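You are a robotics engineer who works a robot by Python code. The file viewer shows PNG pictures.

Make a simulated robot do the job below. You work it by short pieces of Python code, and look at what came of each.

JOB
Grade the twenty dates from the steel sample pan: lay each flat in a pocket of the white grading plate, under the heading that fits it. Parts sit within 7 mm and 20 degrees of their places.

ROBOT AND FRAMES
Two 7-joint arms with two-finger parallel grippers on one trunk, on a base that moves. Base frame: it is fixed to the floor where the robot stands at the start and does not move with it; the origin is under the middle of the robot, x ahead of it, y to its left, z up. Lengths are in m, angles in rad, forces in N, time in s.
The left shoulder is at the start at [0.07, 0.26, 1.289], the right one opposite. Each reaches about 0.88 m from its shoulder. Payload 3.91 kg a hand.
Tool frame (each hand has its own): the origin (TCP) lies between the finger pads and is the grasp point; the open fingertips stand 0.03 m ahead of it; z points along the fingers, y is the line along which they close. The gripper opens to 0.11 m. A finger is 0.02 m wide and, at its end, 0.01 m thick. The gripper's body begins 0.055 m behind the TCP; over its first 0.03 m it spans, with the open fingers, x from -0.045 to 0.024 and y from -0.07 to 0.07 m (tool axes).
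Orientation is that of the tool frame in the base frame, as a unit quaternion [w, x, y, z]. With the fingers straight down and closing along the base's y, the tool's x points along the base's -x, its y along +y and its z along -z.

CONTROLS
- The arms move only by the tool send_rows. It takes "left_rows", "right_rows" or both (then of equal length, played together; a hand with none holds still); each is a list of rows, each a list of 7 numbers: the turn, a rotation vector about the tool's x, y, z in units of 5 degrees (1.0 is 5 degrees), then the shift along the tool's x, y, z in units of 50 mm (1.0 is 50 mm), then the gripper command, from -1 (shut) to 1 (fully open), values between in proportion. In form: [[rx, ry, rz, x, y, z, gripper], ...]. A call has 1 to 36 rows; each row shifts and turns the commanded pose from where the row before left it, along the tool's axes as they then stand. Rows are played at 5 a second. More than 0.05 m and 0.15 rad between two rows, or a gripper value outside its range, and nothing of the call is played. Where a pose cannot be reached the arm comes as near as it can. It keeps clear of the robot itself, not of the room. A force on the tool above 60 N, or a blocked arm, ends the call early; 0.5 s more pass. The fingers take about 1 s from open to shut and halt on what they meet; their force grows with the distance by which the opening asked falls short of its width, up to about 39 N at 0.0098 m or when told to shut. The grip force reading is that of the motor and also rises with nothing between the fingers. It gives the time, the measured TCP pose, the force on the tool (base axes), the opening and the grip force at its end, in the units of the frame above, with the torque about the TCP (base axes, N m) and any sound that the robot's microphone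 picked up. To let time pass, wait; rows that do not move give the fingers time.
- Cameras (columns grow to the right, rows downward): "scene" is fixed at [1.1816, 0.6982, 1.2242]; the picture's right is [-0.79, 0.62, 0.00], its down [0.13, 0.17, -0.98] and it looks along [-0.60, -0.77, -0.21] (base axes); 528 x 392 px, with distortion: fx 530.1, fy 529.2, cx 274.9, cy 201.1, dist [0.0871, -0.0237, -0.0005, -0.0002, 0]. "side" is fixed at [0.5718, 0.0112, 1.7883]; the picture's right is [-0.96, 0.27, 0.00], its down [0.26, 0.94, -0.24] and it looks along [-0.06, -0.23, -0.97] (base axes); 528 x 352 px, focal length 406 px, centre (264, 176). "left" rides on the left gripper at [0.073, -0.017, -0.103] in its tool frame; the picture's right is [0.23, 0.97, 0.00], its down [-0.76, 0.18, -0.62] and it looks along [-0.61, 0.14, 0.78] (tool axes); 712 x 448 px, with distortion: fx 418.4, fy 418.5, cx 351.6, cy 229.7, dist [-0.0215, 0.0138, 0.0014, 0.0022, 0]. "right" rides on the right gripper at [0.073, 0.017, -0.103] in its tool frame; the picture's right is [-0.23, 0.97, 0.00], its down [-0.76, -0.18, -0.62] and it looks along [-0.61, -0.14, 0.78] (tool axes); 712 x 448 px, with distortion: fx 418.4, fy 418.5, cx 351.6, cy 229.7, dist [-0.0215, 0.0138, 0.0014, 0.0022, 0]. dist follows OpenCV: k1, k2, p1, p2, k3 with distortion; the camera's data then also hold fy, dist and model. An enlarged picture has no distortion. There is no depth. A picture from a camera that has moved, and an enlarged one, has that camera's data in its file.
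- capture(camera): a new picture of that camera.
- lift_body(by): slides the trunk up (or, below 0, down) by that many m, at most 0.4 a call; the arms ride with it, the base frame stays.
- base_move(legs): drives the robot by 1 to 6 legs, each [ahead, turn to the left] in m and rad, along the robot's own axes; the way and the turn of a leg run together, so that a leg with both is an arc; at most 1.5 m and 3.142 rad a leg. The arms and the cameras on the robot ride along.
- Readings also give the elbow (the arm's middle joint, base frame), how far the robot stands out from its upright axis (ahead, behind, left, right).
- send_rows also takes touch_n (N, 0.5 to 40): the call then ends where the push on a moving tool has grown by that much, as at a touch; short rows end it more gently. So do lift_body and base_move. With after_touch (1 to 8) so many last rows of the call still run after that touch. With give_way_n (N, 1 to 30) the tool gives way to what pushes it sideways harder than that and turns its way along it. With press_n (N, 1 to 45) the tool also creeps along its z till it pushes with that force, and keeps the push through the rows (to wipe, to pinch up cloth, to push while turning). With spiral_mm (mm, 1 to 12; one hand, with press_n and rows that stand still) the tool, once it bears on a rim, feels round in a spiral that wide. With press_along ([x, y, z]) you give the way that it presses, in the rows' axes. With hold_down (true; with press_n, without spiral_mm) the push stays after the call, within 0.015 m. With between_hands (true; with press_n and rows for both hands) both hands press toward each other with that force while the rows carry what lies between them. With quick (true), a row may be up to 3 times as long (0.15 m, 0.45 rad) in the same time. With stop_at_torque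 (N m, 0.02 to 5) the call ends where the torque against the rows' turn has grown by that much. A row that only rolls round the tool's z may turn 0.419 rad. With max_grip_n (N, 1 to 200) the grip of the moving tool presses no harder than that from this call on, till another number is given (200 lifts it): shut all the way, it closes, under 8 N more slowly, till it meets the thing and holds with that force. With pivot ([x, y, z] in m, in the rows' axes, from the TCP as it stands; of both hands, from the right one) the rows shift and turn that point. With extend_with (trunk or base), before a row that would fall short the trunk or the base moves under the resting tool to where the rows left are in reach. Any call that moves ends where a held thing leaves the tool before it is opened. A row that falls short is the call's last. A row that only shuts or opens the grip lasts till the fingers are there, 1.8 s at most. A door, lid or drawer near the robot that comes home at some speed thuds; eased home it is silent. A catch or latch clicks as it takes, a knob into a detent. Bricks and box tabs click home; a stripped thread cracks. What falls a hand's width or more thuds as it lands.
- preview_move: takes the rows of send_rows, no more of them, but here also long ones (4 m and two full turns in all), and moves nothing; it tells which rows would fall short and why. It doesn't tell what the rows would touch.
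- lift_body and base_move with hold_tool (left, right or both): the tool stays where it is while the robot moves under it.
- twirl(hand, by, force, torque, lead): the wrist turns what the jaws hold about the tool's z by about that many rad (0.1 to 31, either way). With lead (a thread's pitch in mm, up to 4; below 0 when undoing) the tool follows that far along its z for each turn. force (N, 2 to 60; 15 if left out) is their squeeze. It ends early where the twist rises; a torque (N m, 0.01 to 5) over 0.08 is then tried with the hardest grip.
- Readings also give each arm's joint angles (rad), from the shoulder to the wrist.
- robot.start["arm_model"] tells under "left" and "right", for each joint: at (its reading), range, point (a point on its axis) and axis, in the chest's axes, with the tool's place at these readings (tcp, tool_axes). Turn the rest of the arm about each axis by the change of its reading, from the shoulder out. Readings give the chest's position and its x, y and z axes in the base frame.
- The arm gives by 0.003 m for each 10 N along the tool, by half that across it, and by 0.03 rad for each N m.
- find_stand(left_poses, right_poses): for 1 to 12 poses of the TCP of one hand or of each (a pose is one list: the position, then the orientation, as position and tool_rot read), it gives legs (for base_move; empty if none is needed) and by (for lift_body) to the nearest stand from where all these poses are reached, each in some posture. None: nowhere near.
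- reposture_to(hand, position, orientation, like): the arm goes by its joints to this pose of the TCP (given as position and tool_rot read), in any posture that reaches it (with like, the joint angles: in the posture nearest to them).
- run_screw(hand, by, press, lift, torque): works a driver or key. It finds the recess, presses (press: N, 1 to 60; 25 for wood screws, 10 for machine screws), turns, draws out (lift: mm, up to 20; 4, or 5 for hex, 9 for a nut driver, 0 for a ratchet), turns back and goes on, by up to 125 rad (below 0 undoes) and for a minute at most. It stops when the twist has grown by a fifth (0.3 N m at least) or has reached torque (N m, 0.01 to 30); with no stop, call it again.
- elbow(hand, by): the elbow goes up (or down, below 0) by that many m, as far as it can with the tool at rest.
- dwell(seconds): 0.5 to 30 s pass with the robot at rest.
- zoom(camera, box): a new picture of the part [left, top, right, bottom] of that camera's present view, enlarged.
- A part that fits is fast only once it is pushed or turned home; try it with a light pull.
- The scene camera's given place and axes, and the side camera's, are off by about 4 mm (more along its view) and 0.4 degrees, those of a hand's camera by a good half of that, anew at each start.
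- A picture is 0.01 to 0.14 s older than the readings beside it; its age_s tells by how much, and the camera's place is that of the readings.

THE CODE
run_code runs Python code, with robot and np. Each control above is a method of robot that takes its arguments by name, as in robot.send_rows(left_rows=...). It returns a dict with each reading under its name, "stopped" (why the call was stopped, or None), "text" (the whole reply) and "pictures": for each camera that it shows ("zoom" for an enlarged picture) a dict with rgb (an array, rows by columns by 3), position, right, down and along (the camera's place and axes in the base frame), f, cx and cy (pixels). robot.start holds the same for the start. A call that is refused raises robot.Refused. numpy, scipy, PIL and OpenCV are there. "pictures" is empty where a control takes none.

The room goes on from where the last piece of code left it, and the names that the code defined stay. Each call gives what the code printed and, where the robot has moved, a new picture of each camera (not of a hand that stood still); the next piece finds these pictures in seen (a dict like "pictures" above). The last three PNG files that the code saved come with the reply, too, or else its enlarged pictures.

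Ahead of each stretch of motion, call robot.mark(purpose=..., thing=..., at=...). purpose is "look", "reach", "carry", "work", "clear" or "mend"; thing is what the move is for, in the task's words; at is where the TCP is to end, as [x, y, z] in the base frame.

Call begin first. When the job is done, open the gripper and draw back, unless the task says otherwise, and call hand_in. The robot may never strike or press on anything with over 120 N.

Request:
begin()

```text
The code runs in /workdir/runs/start0.
clock: 0.0
left_position: [0.3148, -0.031, 1.1622]
left_tool_rot: [0.001, 0.0, 1.0, 0.0]
left_force: [0.2, 0.9, 0.3]
left_torque: [0.03, 0.01, 0.02]
left_finger_gap: 0.1102
left_grip_force: 0.1
left_joint angles: [2.44, -0.141, -1.92, 2.149, -0.695, 0.476, -2.36]
left_elbow: [0.3192, 0.1799, 1.568]
right_position: [0.4232, -0.4699, 1.1752]
right_tool_rot: [0.0, -0.001, 1.0, 0.0]
right_force: [-0.7, 0.8, -0.8]
right_torque: [0.0, -0.01, 0.01]
right_finger_gap: 0.1099
right_grip_force: 0.0
right_joint angles: [-0.382, 2.332, 0.229, 2.004, -1.014, 0.515, 2.395]
right_elbow: [0.1964, -0.5285, 1.523]
trunk travel left (down, up): [-0.799, 0.141]
robot x, y, heading: [-0.0003, -0.0036, 0.004]
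stands out: [0.478, 0.284, 0.324, 0.613]
chest position: [0.0013, -0.0002, 1.2886]
chest axes: [[1.0, 0.0, -0.0001], [0.0, 1.0, 0.0002], [0.0001, -0.0002, 1.0]]
at 0 s; pictures: scene, right, left, side
```

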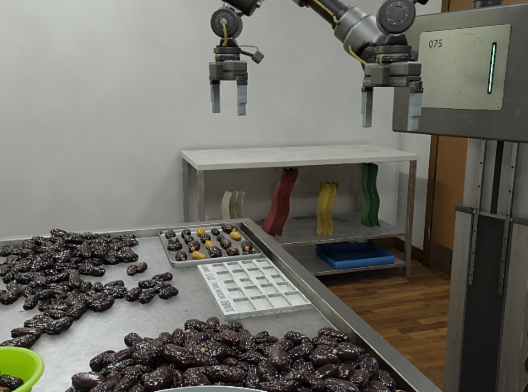

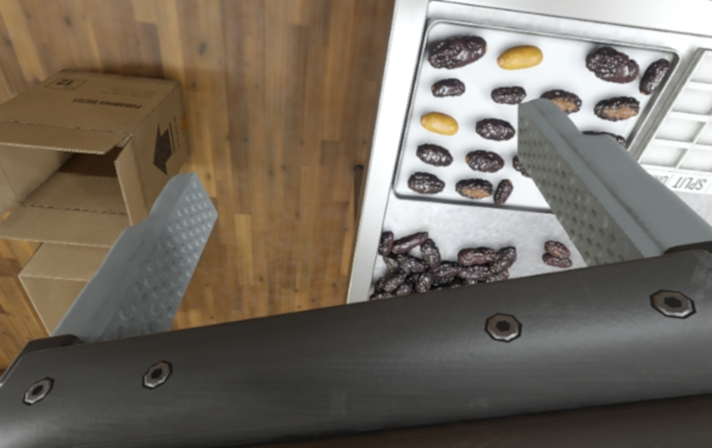

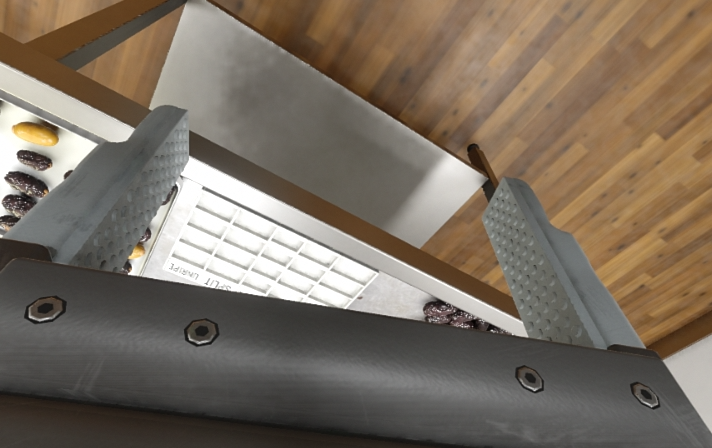

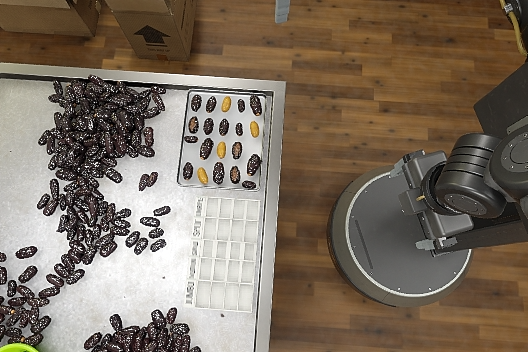

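```python
from PIL import Image
import cv2
print(robot.start.keys())
for k,v in robot.start['pictures'].items():
    print(k,{a:b for a,b in v.items() if a!='rgb'})
print(robot.start['arm_model'])
z1=robot.zoom(camera='side',box=[170,80,280,200])
z2=robot.zoom(camera='side',box=[170,190,280,320])
z3=robot.zoom(camera='scene',box=[150,210,330,330])
for z in (z1,z2,z3):
    print(z['text']); p=z['pictures']['zoom']; print(p['rgb'].shape,{a:b for a,b in p.items() if a!='rgb'})
```

```text
dict_keys(['stopped', 'text', 'clock', 'left_position', 'left_tool_rot', 'left_force', 'left_torque', 'left_finger_gap', 'left_grip_force', 'left_joint angles', 'left_elbow', 'right_position', 'right_tool_rot', 'right_force', 'right_torque', 'right_finger_gap', 'right_grip_force', 'right_joint angles', 'right_elbow', 'trunk travel left (down, up)', 'robot x, y, heading', 'stands out', 'chest position', 'chest axes', 'pictures', 'arm_model'])
scene {'position': array([1.1816, 0.6982, 1.2242]), 'right': array([-0.7866,  0.6175,  0.    ]), 'down': array([ 0.1315,  0.1675, -0.9771]), 'along': array([-0.6033, -0.7686, -0.2129]), 'f': 530.1, 'cx': 274.9, 'cy': 201.1, 'fy': 529.2, 'dist': array([ 0.0871, -0.0237, -0.0005, -0.0002,  0.    ]), 'model': 'radial', 'age_s': 0.051}
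right {'position': array([ 0.3495, -0.4536,  1.2786]), 'right': array([2.278e-01, 9.737e-01, 5.000e-04]), 'down': array([ 0.7618, -0.1785,  0.6228]), 'along': array([ 0.6065, -0.1414, -0.7824]), 'f': 418.4, 'cx': 351.6, 'cy': 229.7, 'fy': 418.5, 'dist': array([-0.0215,  0.0138,  0.0014,  0.0022,  0.    ]), 'model': 'radial', 'age_s': 0.053}
left {'position': array([ 0.2431, -0.0481,  1.2661]), 'right': array([-0.2271,  0.9739,  0.0018]), 'down': array([0.7627, 0.1767, 0.6222]), 'along': array([ 0.6057,  0.1427, -0.7828]), 'f': 418.4, 'cx': 351.6, 'cy': 229.7, 'fy': 418.5, 'dist': array([-0.0215,  0.0138,  0.0014,  0.0022,  0.    ]), 'model': 'radial', 'age_s': 0.05}
side {'position': array([0.5718, 0.0112, 1.7883]), 'right': array([-0.9633,  0.2683,  0.    ]), 'down': array([ 0.2607,  0.9362, -0.2358]), 'along': array([-0.0633, -0.2272, -0.9718]), 'f': 405.9, 'cx': 264.0, 'cy': 176.0, 'age_s': 0.031}
{'left': {'at': [2.44032, -0.14102, -1.91969, 2.1485, -0.69534, 0.4763, -2.35951], 'range': [[-1.15192, 2.96706], [-0.40143, 2.56563], [-2.56563, 2.56563], [0.03491, 2.51327], [-1.46608, 1.46608], [-2.00713, 2.00713], [-3.00197, 3.00197]], 'point': [[0.0698, 0.1881, 0.0], [0.0698, 0.2605, 0.0], [0.1423, 0.2445, 0.0859], [0.3169, 0.1785, 0.2764], [0.2898, -0.004, 0.1322], [0.315, -0.0291, 0.0633], [0.315, -0.0291, 0.0083]], 'axis': [[0.0, -1.0, 0.0002], [-0.7642, 0.0002, 0.645], [-0.6386, 0.1404, -0.7566], [0.7491, 0.3383, -0.5695], [-0.6311, 0.6258, -0.4584], [0.7042, 0.71, -0.0002], [0.0002, 0.0, 1.0]], 'slides': [False, False, False, False, False, False, False], 'tcp': [0.315, -0.0291, -0.1267], 'tool_axes': [[-1.0, -0.0008, 0.0002], [-0.0008, 1.0, 0.0], [-0.0002, 0.0, -1.0]]}, 'right': {'at': [-0.38275, 2.33089, 0.22881, 2.00346, -1.01404, 0.51417, 2.39424], 'range': [[-1.15192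, 2.96706], [-0.40143, 2.56563], [-2.56563, 2.56563], [0.03491, 2.51327], [-1.46608, 1.46608], [-2.00713, 2.00713], [-3.00197, 3.00197]], 'point': [[0.0698, -0.1875, 0.0001], [0.0698, -0.2598, 0.0001], [0.099, -0.3421, 0.0727], [0.1971, -0.5292, 0.2355], [0.3951, -0.4441, 0.1441], [0.4231, -0.47, 0.0766], [0.4231, -0.47, 0.0216]], 'axis': [[0.0, -1.0, 0.0002], [-0.9277, 0.0001, 0.3734], [0.2573, -0.7246, 0.6394], [0.0531, 0.6713, 0.7393], [0.6382, -0.5923, 0.4919], [0.6801, 0.7331, 0.0002], [0.0002, 0.0002, -1.0]], 'slides': [False, False, False, False, False, False, False], 'tcp': [0.4231, -0.47, -0.1134], 'tool_axes': [[-1.0, 0.0006, -0.0002], [0.0006, 1.0, 0.0002], [0.0002, 0.0002, -1.0]]}}
2.93 times; it has an f, cx and cy of its own
(352, 528, 3) {'position': array([0.5718, 0.0112, 1.7883]), 'right': array([-0.9633,  0.2683,  0.    ]), 'down': array([ 0.2607,  0.9362, -0.2358]), 'along': array([-0.0633, -0.2272, -0.9718]), 'f': 1190.7, 'cx': 378.4, 'cy': 281.6, 'age_s': 0.031}
2.71 times; it has an f, cx and cy of its own
(352, 528, 3) {'position': array([0.5718, 0.0112, 1.7883]), 'right': array([-0.9633,  0.2683,  0.    ]), 'down': array([ 0.2607,  0.9362, -0.2358]), 'along': array([-0.0633, -0.2272, -0.9718]), 'f': 1099.1, 'cx': 369.6, 'cy': -37.9, 'age_s': 0.031}
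2.95 times; it has an f, cx and cy of its own
(393, 528, 3) {'position': array([1.1816, 0.6982, 1.2242]), 'right': array([-0.7866,  0.6175,  0.    ]), 'down': array([ 0.1315,  0.1675, -0.9771]), 'along': array([-0.6033, -0.7686, -0.2129]), 'f': 1561.2, 'cx': 365.9, 'cy': -6.0, 'age_s': 0.051}
at 0 s; pictures: 002_zoom.png, 003_zoom.png, 004_zoom.png
```

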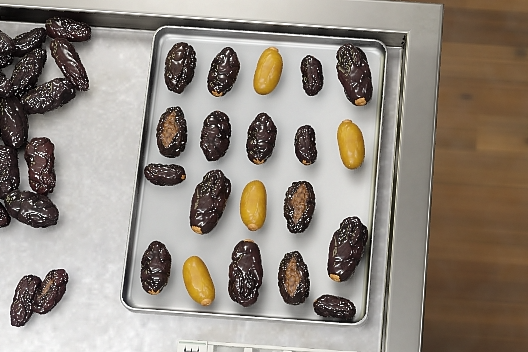

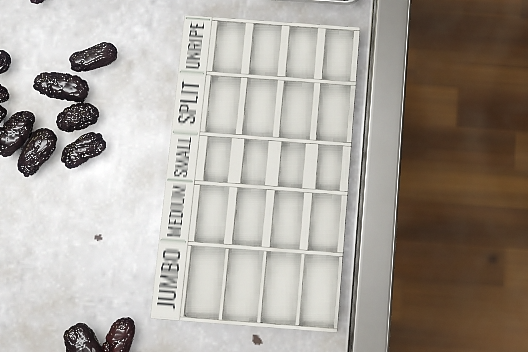

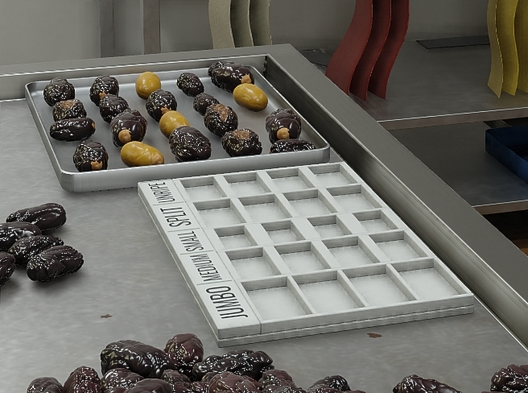

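```python
Z={}
def zz(name,cam,box):
    z=robot.zoom(camera=cam,box=box); Z[name]=z['pictures']['zoom']; return Z[name]
def save(p,name,s=1):
    a=p['rgb'] if isinstance(p,dict) else p
    if s!=1: a=cv2.resize(a,None,fx=s,fy=s,interpolation=cv2.INTER_CUBIC)
    Image.fromarray(a).save(name)
a=zz('s_pan1','side',[178,85,266,144]); b=zz('s_pan2','side',[178,135,266,194])
save(np.vstack([a['rgb'],b['rgb']]),'a.png',2)
c=zz('r_pan','right',[390,10,690,220]); save(c,'b.png',2)
d=zz('sc_pan','scene',[158,210,262,280]); save(d,'c.png',2)
```

```text
at 0 s; pictures: a.png, b.png, c.png
```

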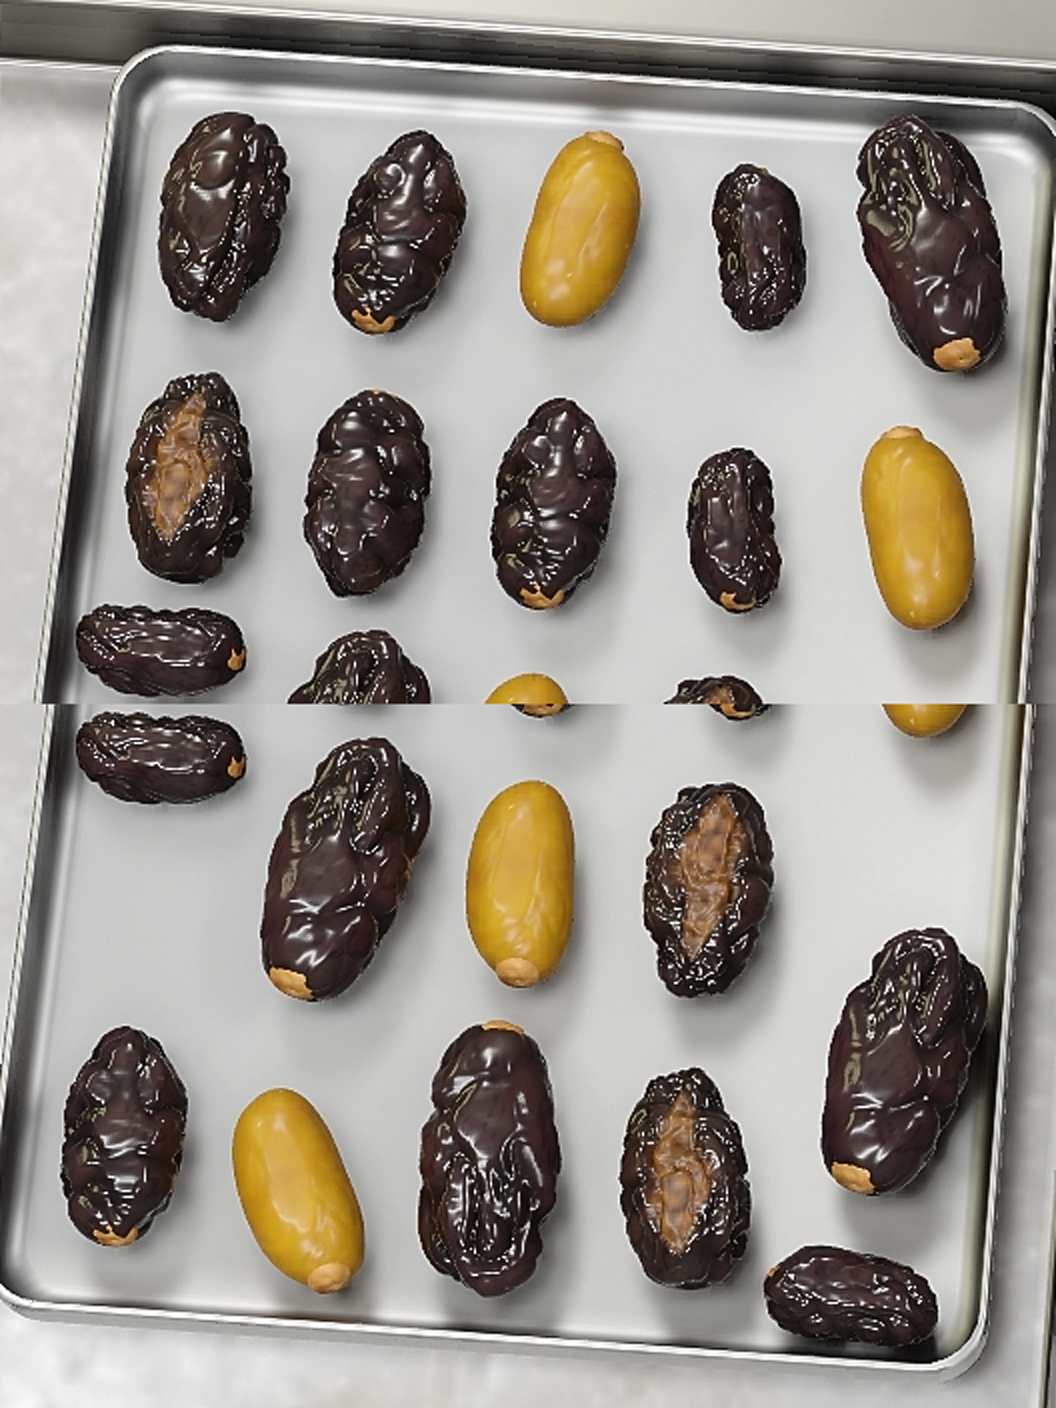

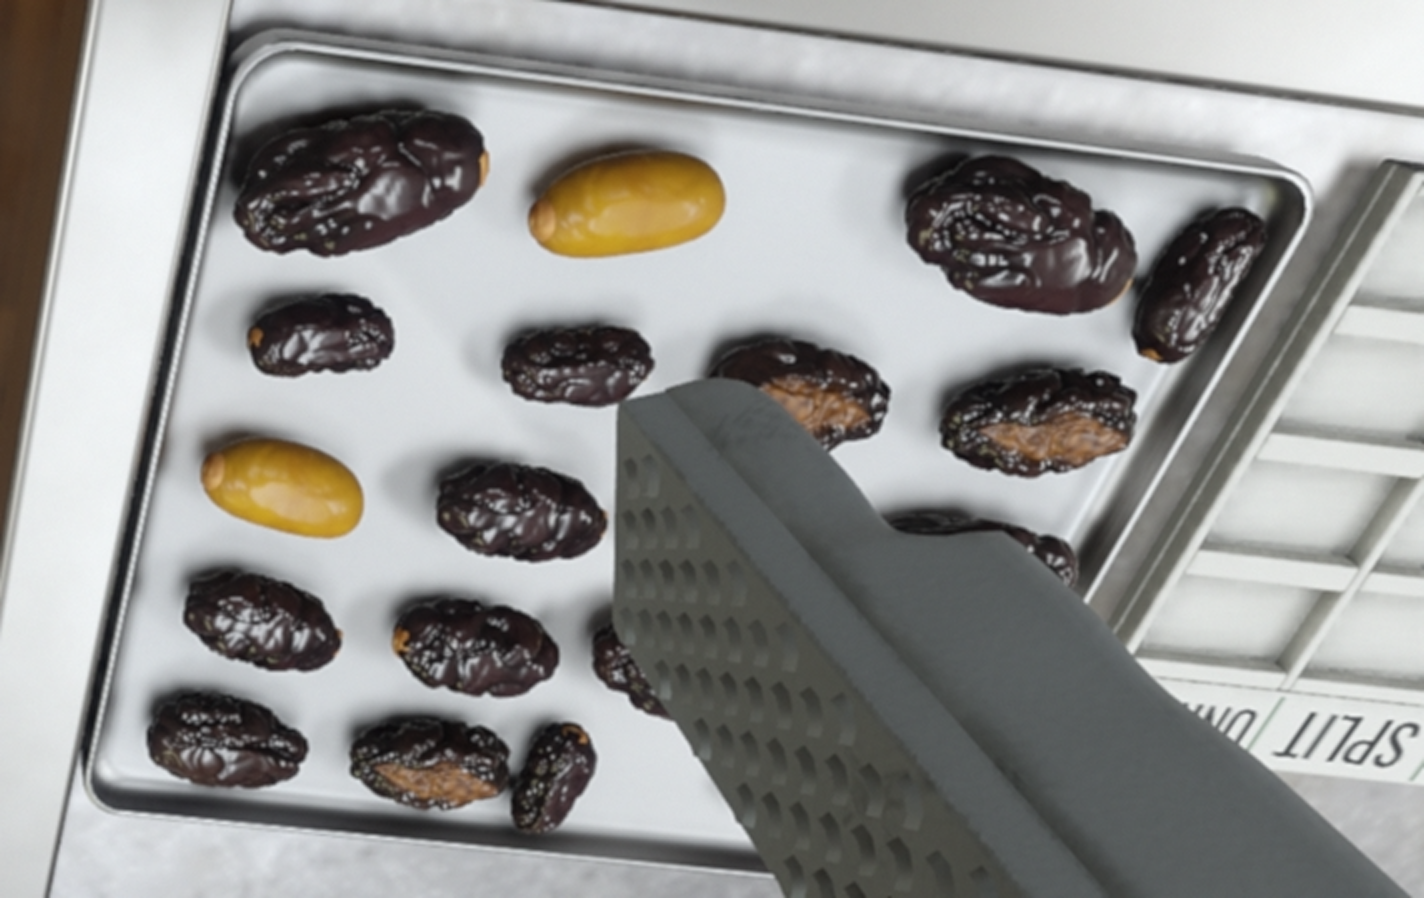

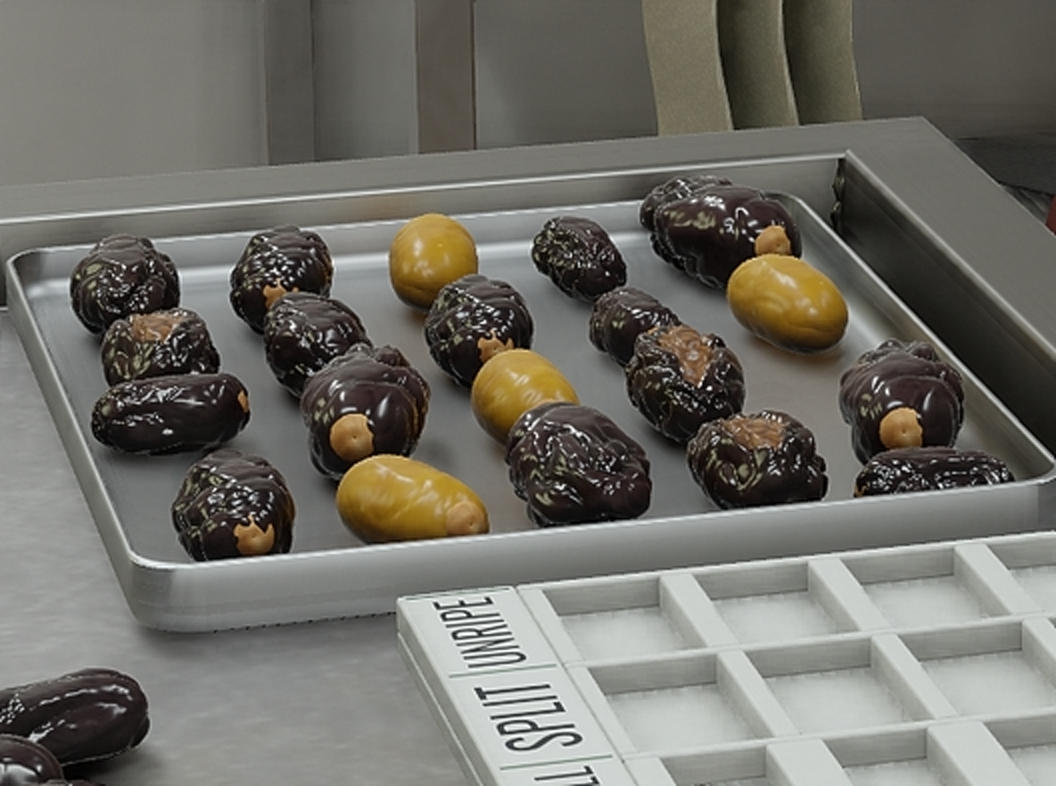

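```python
a=zz('s_pl1','side',[180,190,274,253]); b=zz('s_pl2','side',[176,250,270,313])
save(np.vstack([a['rgb'],b['rgb']]),'a.png',2)
c=zz('sc_pl','scene',[192,245,316,325]); save(c,'b.png',3)
d=zz('sc_lf','scene',[345,60,440,135]); e=zz('sc_rf','scene',[188,50,276,120]); print(d['rgb'].shape,e['rgb'].shape)
save(np.vstack([d['rgb'],e['rgb']]),'c.png',2)
```

```text
(393, 528, 3) (393, 528, 3)
at 0 s; pictures: a.png, b.png, c.png
```

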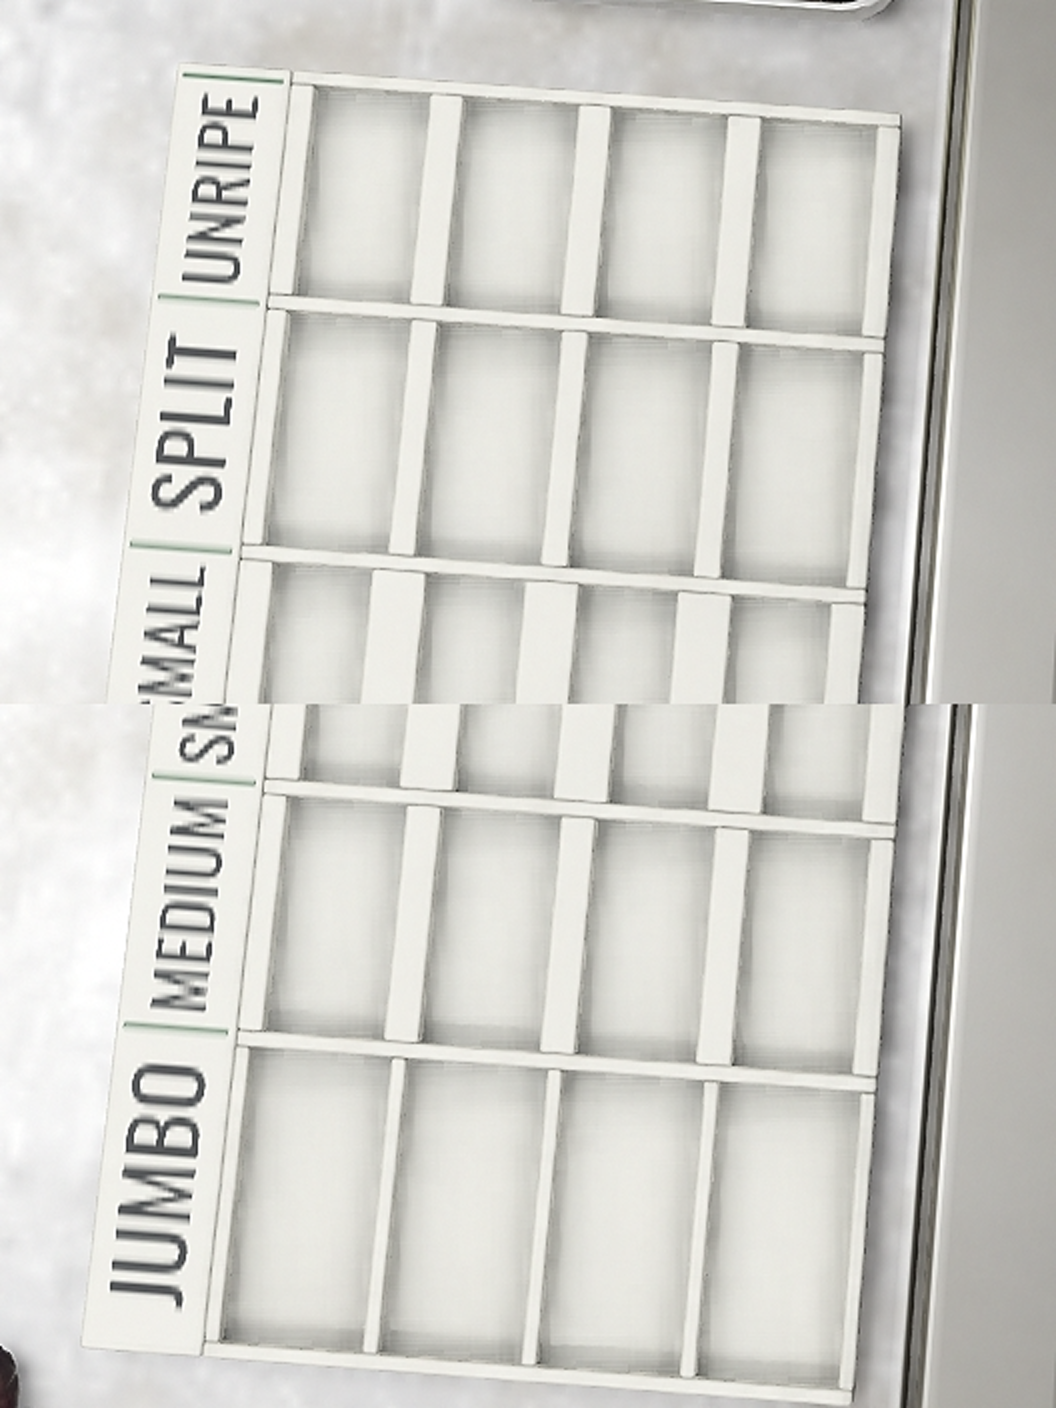

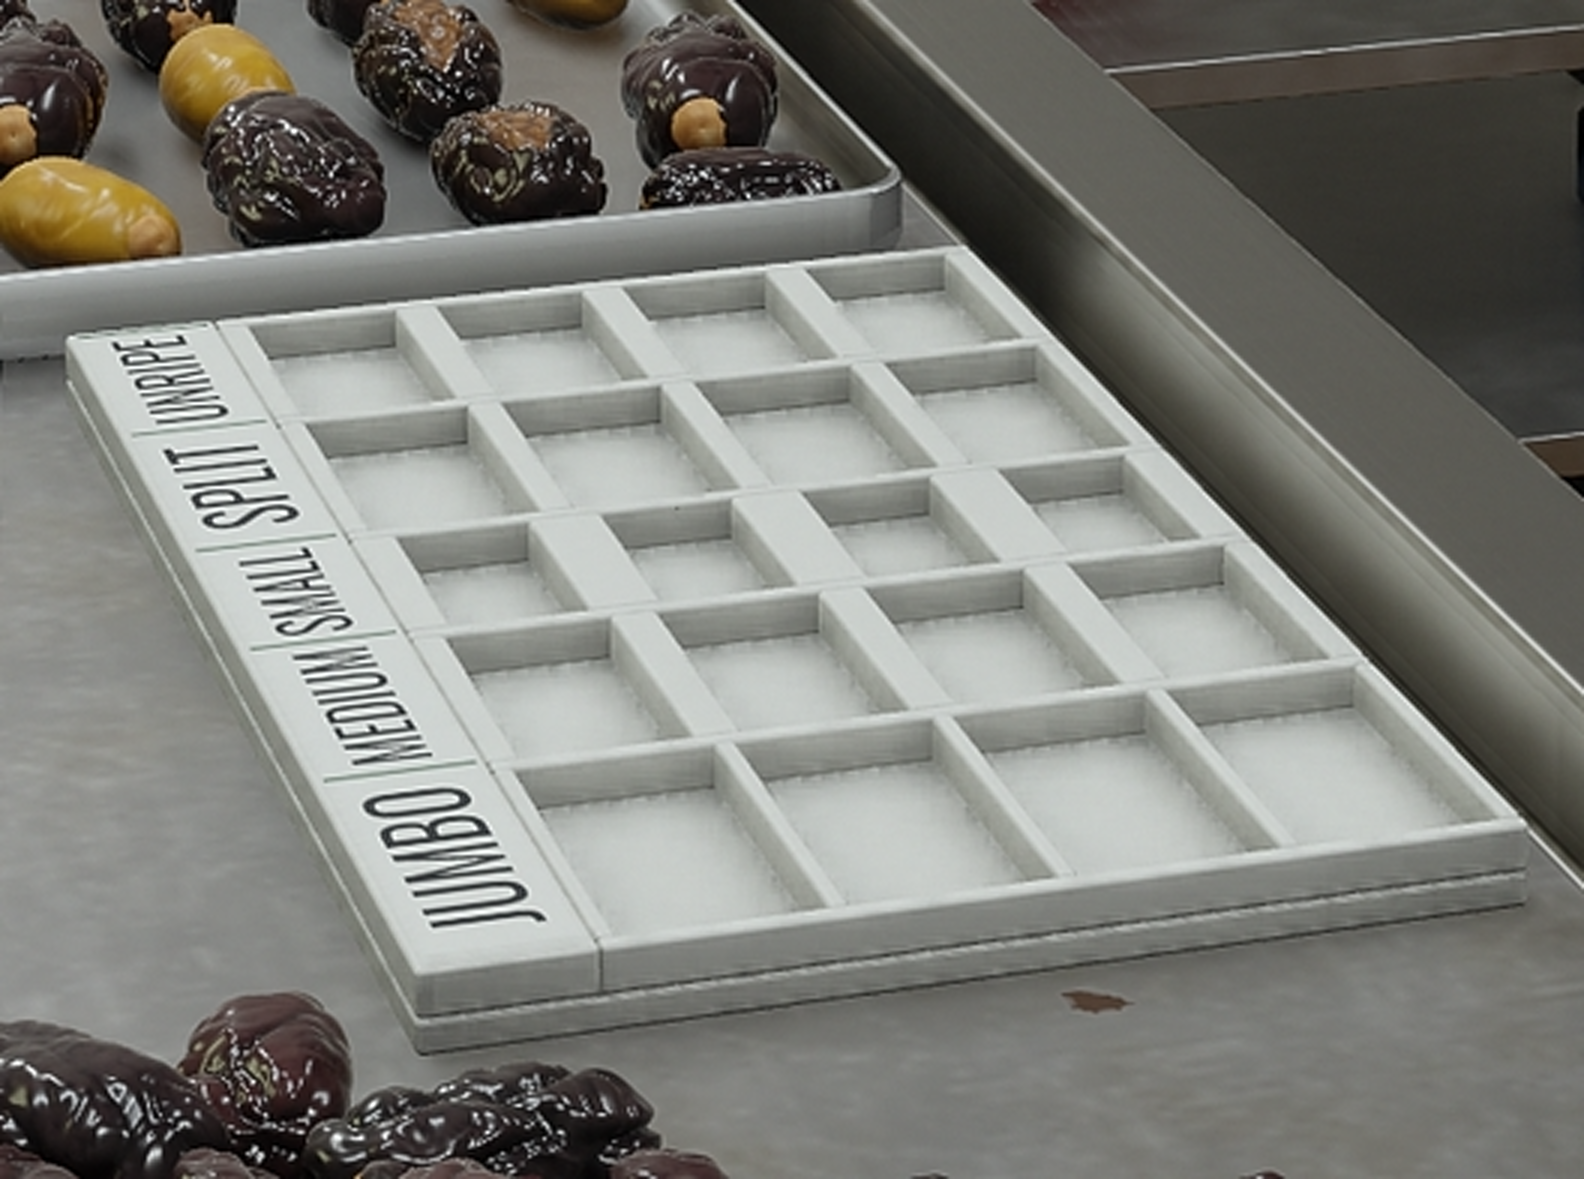

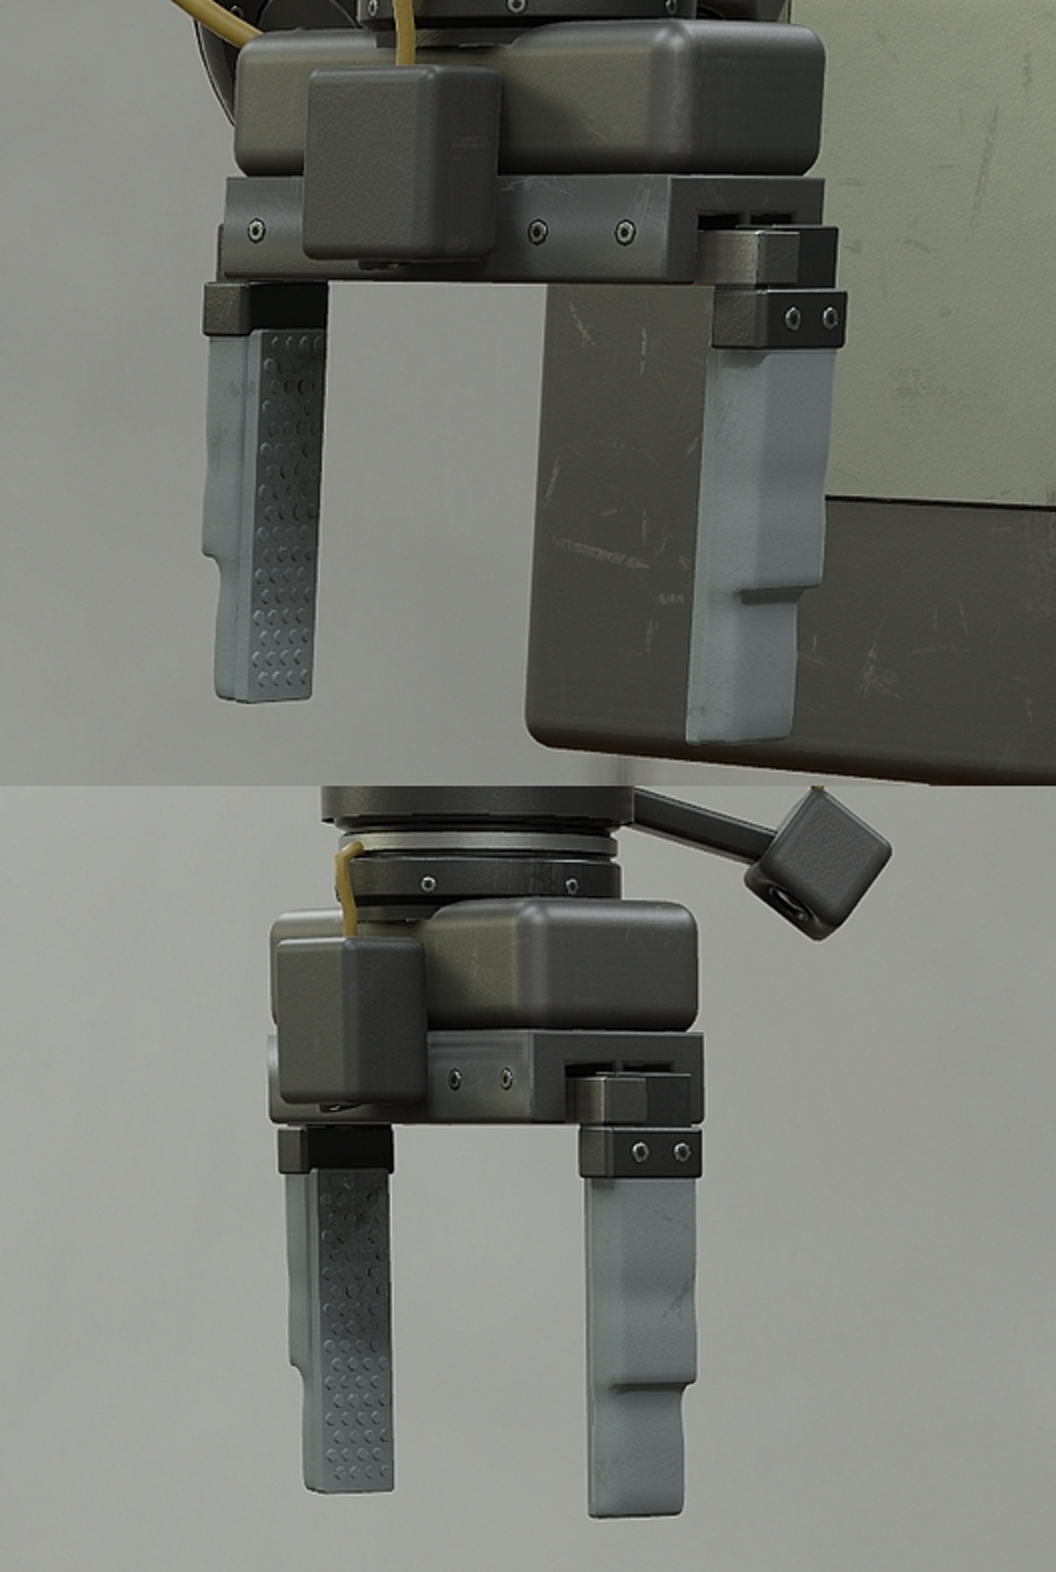

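```python
a=zz('l_pl1','left',[150,170,290,300]); b=zz('l_pl2','left',[260,210,400,320])
save(a,'a.png',2); save(b,'b.png',2)
c=zz('r_pl','right',[572,35,712,205]); save(c,'c.png',2)
def ray(p,u,v):
    if 'dist' in p:
        K=np.array([[p['f'],0,p['cx']],[0,p.get('fy',p['f']),p['cy']],[0,0,1]])
        x,y=cv2.undistortPoints(np.array([[[u,v]]],float),K,np.array(p['dist'],float))[0,0]
    else:
        x=(u-p['cx'])/p['f']; y=(v-p['cy'])/p['f']
    d=p['right']*x+p['down']*y+p['along']; return np.array(p['position']),d/np.linalg.norm(d)
def tri(rays):
    A=np.zeros((3,3));b=np.zeros(3)
    for o,d in rays:
        M=np.eye(3)-np.outer(d,d);A+=M;b+=M@o
    X=np.linalg.solve(A,b)
    return X,[np.linalg.norm(np.cross(X-o,d)) for o,d in rays]
np.set_printoptions(precision=4,suppress=True)
print(tri([ray(Z['s_pl1'],178/2,64/2),ray(Z['sc_pl'],66/3,335/3)]))
print(tri([ray(Z['s_pl1'],901/2,114/2),ray(Z['sc_pl'],964/3,245/3)]))
print(tri([ray(Z['s_pl2'],81/2,(1347-704)/2),ray(Z['sc_pl'],417/3,975/3)]))
print(tri([ray(Z['s_pl2'],852/2,(1403-704)/2),ray(Z['sc_pl'],1526/3,823/3)]))
for k in Z: print(k,Z[k]['rgb'].shape,Z[k]['f'],Z[k]['cx'],Z[k]['cy'])
```

```text
(array([ 0.6757, -0.2005,  0.8701]), [np.float64(0.0002994105718316896), np.float64(0.0002994105718318466)])
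(array([ 0.5352, -0.1508,  0.8691]), [np.float64(0.0001328979276233549), np.float64(0.00013289792762319425)])
(array([0.7593, 0.0311, 0.8677]), [np.float64(1.3215193747788727e-05), np.float64(1.321519374763871e-05)])
(array([0.6185, 0.0808, 0.8674]), [np.float64(0.0004519209792525926), np.float64(0.000451920979252689)])
s_pan1 (352, 528, 3) 2421.8 514.6 542.9
s_pan2 (352, 528, 3) 2421.8 514.6 244.6
r_pan (449, 712, 3) 887.0 -44.7 469.4
sc_pan (393, 528, 3) 2705.5 593.8 -27.6
s_pl1 (352, 528, 3) 2268.0 470.7 -78.2
s_pl2 (352, 528, 3) 2268.0 493.1 -413.5
sc_pl (393, 528, 3) 2263.0 352.8 -160.9
sc_lf (393, 528, 3) 2788.4 -349.3 737.4
sc_rf (393, 528, 3) 2999.9 505.7 850.2
l_pl1 (449, 712, 3) 1435.7 810.5 206.6
l_pl2 (449, 712, 3) 1704.6 444.6 80.6
r_pl (449, 712, 3) 1095.7 -259.6 514.1
at 0 s; pictures: a.png, b.png, c.png
```

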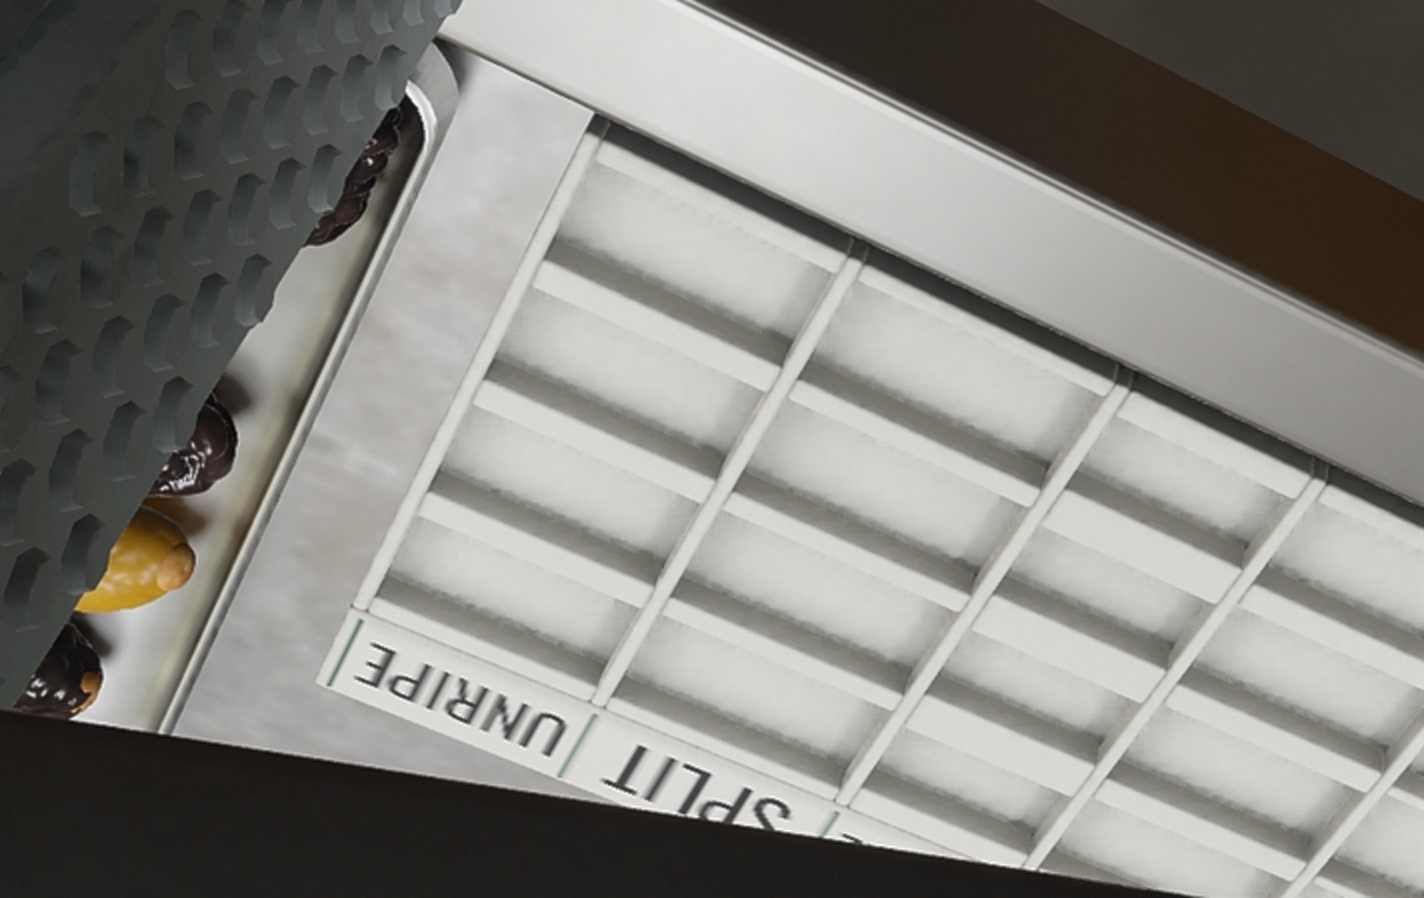

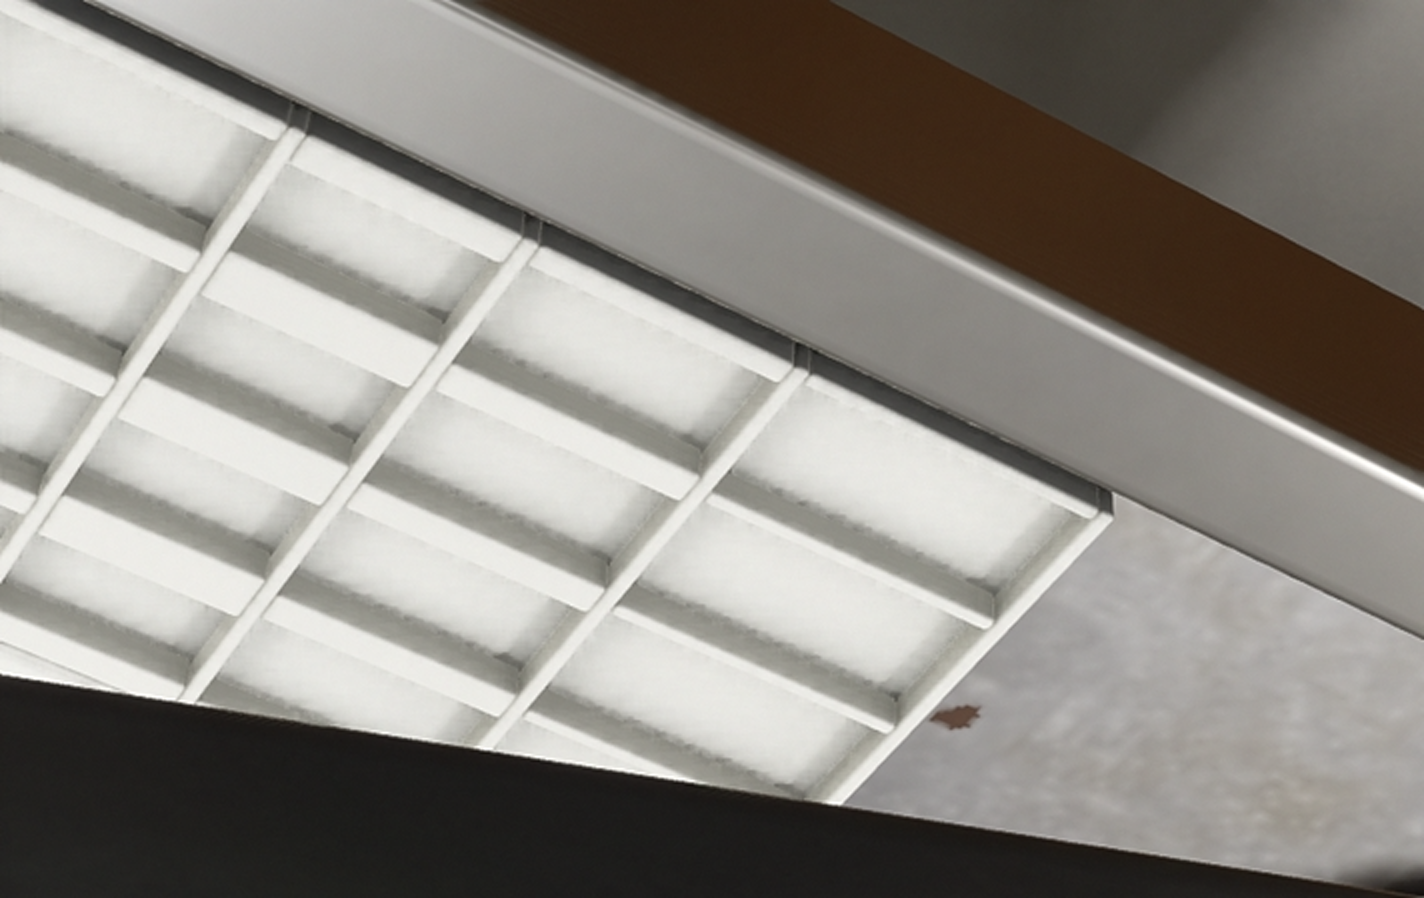

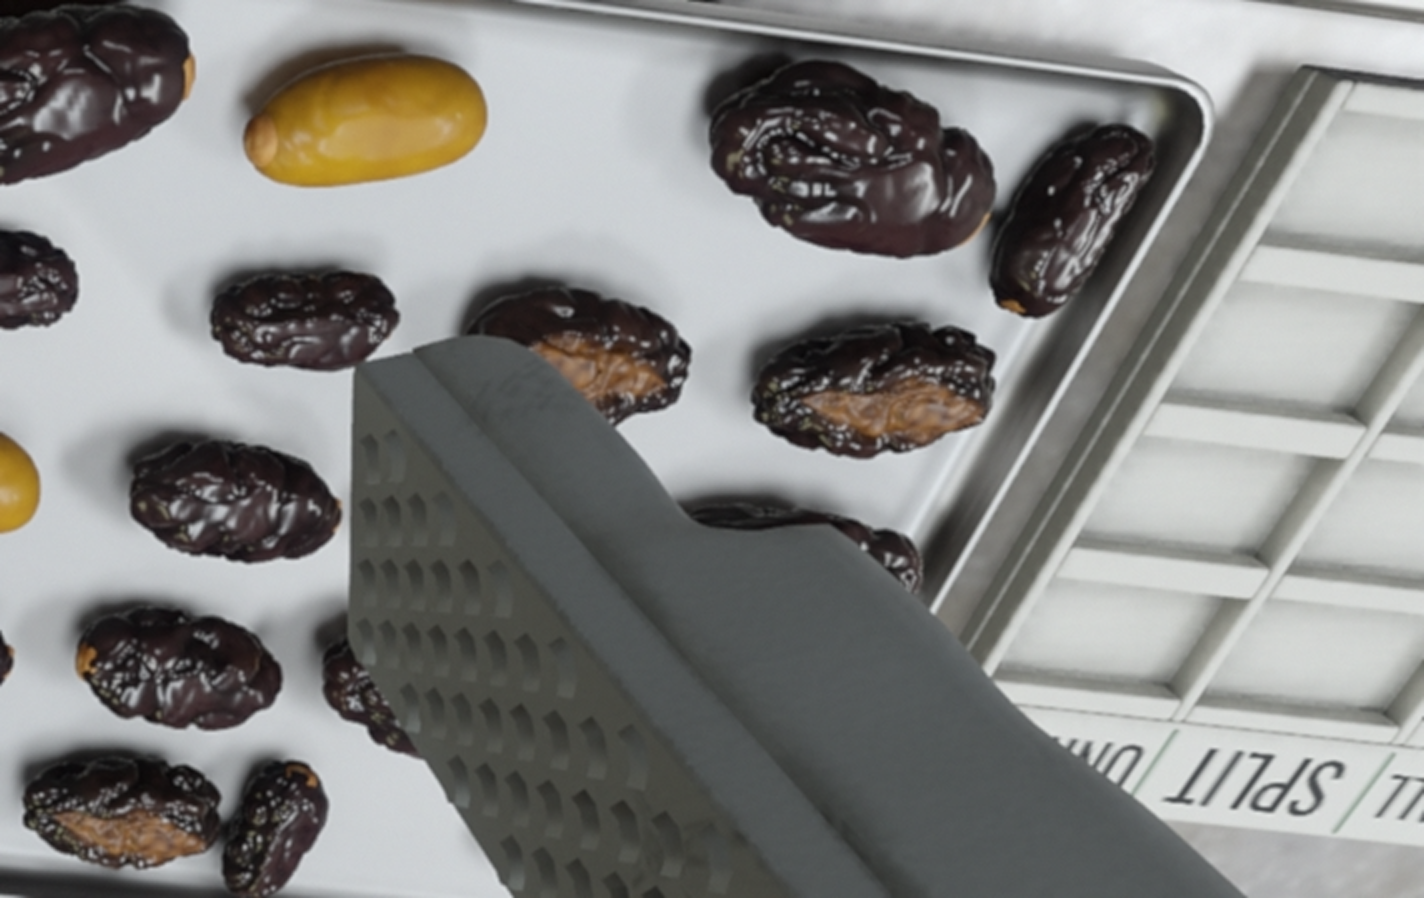

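```python
from scipy.spatial.transform import Rotation as Rot
from scipy.optimize import least_squares
def q2R(q): return Rot.from_quat([q[1],q[2],q[3],q[0]]).as_matrix()
S=robot.start
def camname(k): return {'s':'side','sc':'scene','l':'left','r':'right'}[k.split('_')[0]]
# observations: point -> list of (picture,u,v) in upscaled px
def o(k,u,v,s=2): return (k,u/s,v/s)
obs={
'A':[o('s_pl1',178,64),o('sc_pl',66,335,3),o('l_pl1',316,683)],
'B':[o('s_pl1',901,114),o('sc_pl',964,245,3),o('r_pl',1338,80),o('l_pl1',585,130)],
'C':[o('s_pl2',81,1347-704),o('sc_pl',417,975,3)],
'D':[o('s_pl2',852,1403-704),o('sc_pl',1526,823,3),o('l_pl2',1113,514)],
'g1a':[o('s_pl1',159,296),o('sc_pl',133,435,3),o('l_pl1',561,777),o('r_pl',1133,793)],
'g1b':[o('s_pl1',259,303),o('sc_pl',270,422,3),o('l_pl1',596,715),o('r_pl',1175,732)],
'g2a':[o('s_pl1',131,544),o('sc_pl',196,550,3),o('r_pl',1338,830)],
'g2b':[o('s_pl1',232,551),o('sc_pl',337,535,3),o('l_pl1',836,813),o('r_pl',1392,755)],
'g0b':[o('s_pl1',283,82),o('l_pl1',359,620)],
'g0a':[o('s_pl1',184,75),o('l_pl1',329,685)],
'stemY4':[o('s_pan2',329,1277-704),o('sc_pan',465,519),o('l_pl1',176,567)],
'stemY2':[o('s_pan1',902,434),o('r_pan',541,222)],
'stemY1':[o('s_pan1',603,141),o('r_pan',213,469)],
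'spot':[o('sc_pl',1096,1001,3),o('l_pl2',958,717)],
}
obs['g1a'].pop()
RL=q2R(S['left_tool_rot']);PL=np.array(S['left_position']);RR=q2R(S['right_tool_rot']);PR=np.array(S['right_position'])
known=[(PL+RL@np.array([0.01,-0.055,0.03]),o('sc_lf',311,698)),(PL+RL@np.array([-0.01,-0.055,0.03]),o('sc_lf',248,703)),
(PL+RL@np.array([-0.01,0.055,0.03]),o('sc_lf',686,743)),
(PR+RR@np.array([0.01,-0.055,0.03]),o('sc_rf',394,1490-786)),(PR+RR@np.array([-0.01,-0.055,0.03]),o('sc_rf',328,1494-786)),
(PR+RR@np.array([-0.01,0.055,0.03]),o('sc_rf',589,1515-786))]
def proj0(p,X):
    d=np.asarray(X)-p['position']; z=d@p['along']
    return np.stack([p['cx']+p['f']*(d@p['right'])/z,p['cy']+p['f']*(d@p['down'])/z],-1)
for X,(k,u,v) in known: print(k,proj0(Z[k],X),u,v)
for n,l in obs.items():
    X,r=tri([ray(Z[k],u,v) for k,u,v in l]); print(n,X,np.array(r)*1000)
```

```text
sc_lf [148.1859 357.7897] 155.5 349.0
sc_lf [114.9517 360.1079] 124.0 351.5
sc_lf [331.7573 378.5764] 343.0 371.5
sc_rf [186.918  367.1645] 197.0 352.0
sc_rf [150.7214 368.6319] 164.0 354.0
sc_rf [282.3937 379.6112] 294.5 364.5
A [ 0.6743 -0.2028  0.8678] [2.4202 1.2558 2.1998]
B [ 0.5337 -0.1537  0.8665] [2.792  1.6271 1.3142 1.6034]
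C [0.7593 0.0311 0.8677] [0.0132 0.0132]
D [0.6176 0.0793 0.8658] [2.0723 0.8052 1.993 ]
g1a [ 0.6894 -0.1568  0.8679] [2.1618 1.0314 1.9508]
g1b [ 0.6706 -0.1506  0.8675] [2.3269 1.9619 1.6758 2.0498]
g2a [ 0.7074 -0.1091  0.8682] [1.2008 1.1117 1.4703]
g2b [ 0.6878 -0.1034  0.8675] [2.336  1.6019 1.8827 1.7223]
g0b [ 0.6562 -0.1943  0.8647] [1.8703 1.8703]
g0a [ 0.6757 -0.2011  0.8641] [1.6008 1.6008]
stemY4 [ 0.6454 -0.2248  0.8721] [2.5032 1.4028 2.3034]
stemY2 [ 0.5006 -0.3427  0.8657] [0.6335 0.6335]
stemY1 [ 0.5429 -0.4218  0.8645] [0.6271 0.6271]
spot [0.6805 0.0673 0.8551] [0.1893 0.1893]
at 0 s; pictures: none, as the robot has not moved
```

```python
a=zz('r_f1','right',[40,160,240,345]); b=zz('r_f2','right',[500,85,712,275])
def draw_tool(p,P,R,gap,s=2):
    im=cv2.resize(p['rgb'],None,fx=s,fy=s,interpolation=cv2.INTER_CUBIC).copy()
    for sy in (-1,1):
        pts=np.array([[0.01,sy*gap/2,-0.045],[0.01,sy*gap/2,0.03],[-0.01,sy*gap/2,0.03],[-0.01,sy*gap/2,-0.045]])
        uv=proj0(p,P+pts@R.T)*s
        cv2.polylines(im,[np.round(uv*16).astype(np.int32)],False,(255,0,0),1,cv2.LINE_AA,4)
    return im
save(draw_tool(a,PR,RR,0.11),'a.png');save(draw_tool(b,PR,RR,0.11),'b.png')
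c=zz('s_rf','side',[240,0,328,58]); save(draw_tool(c,PR,RR,0.11),'c.png')
```

```text
at 0 s; pictures: a.png, b.png, c.png
```

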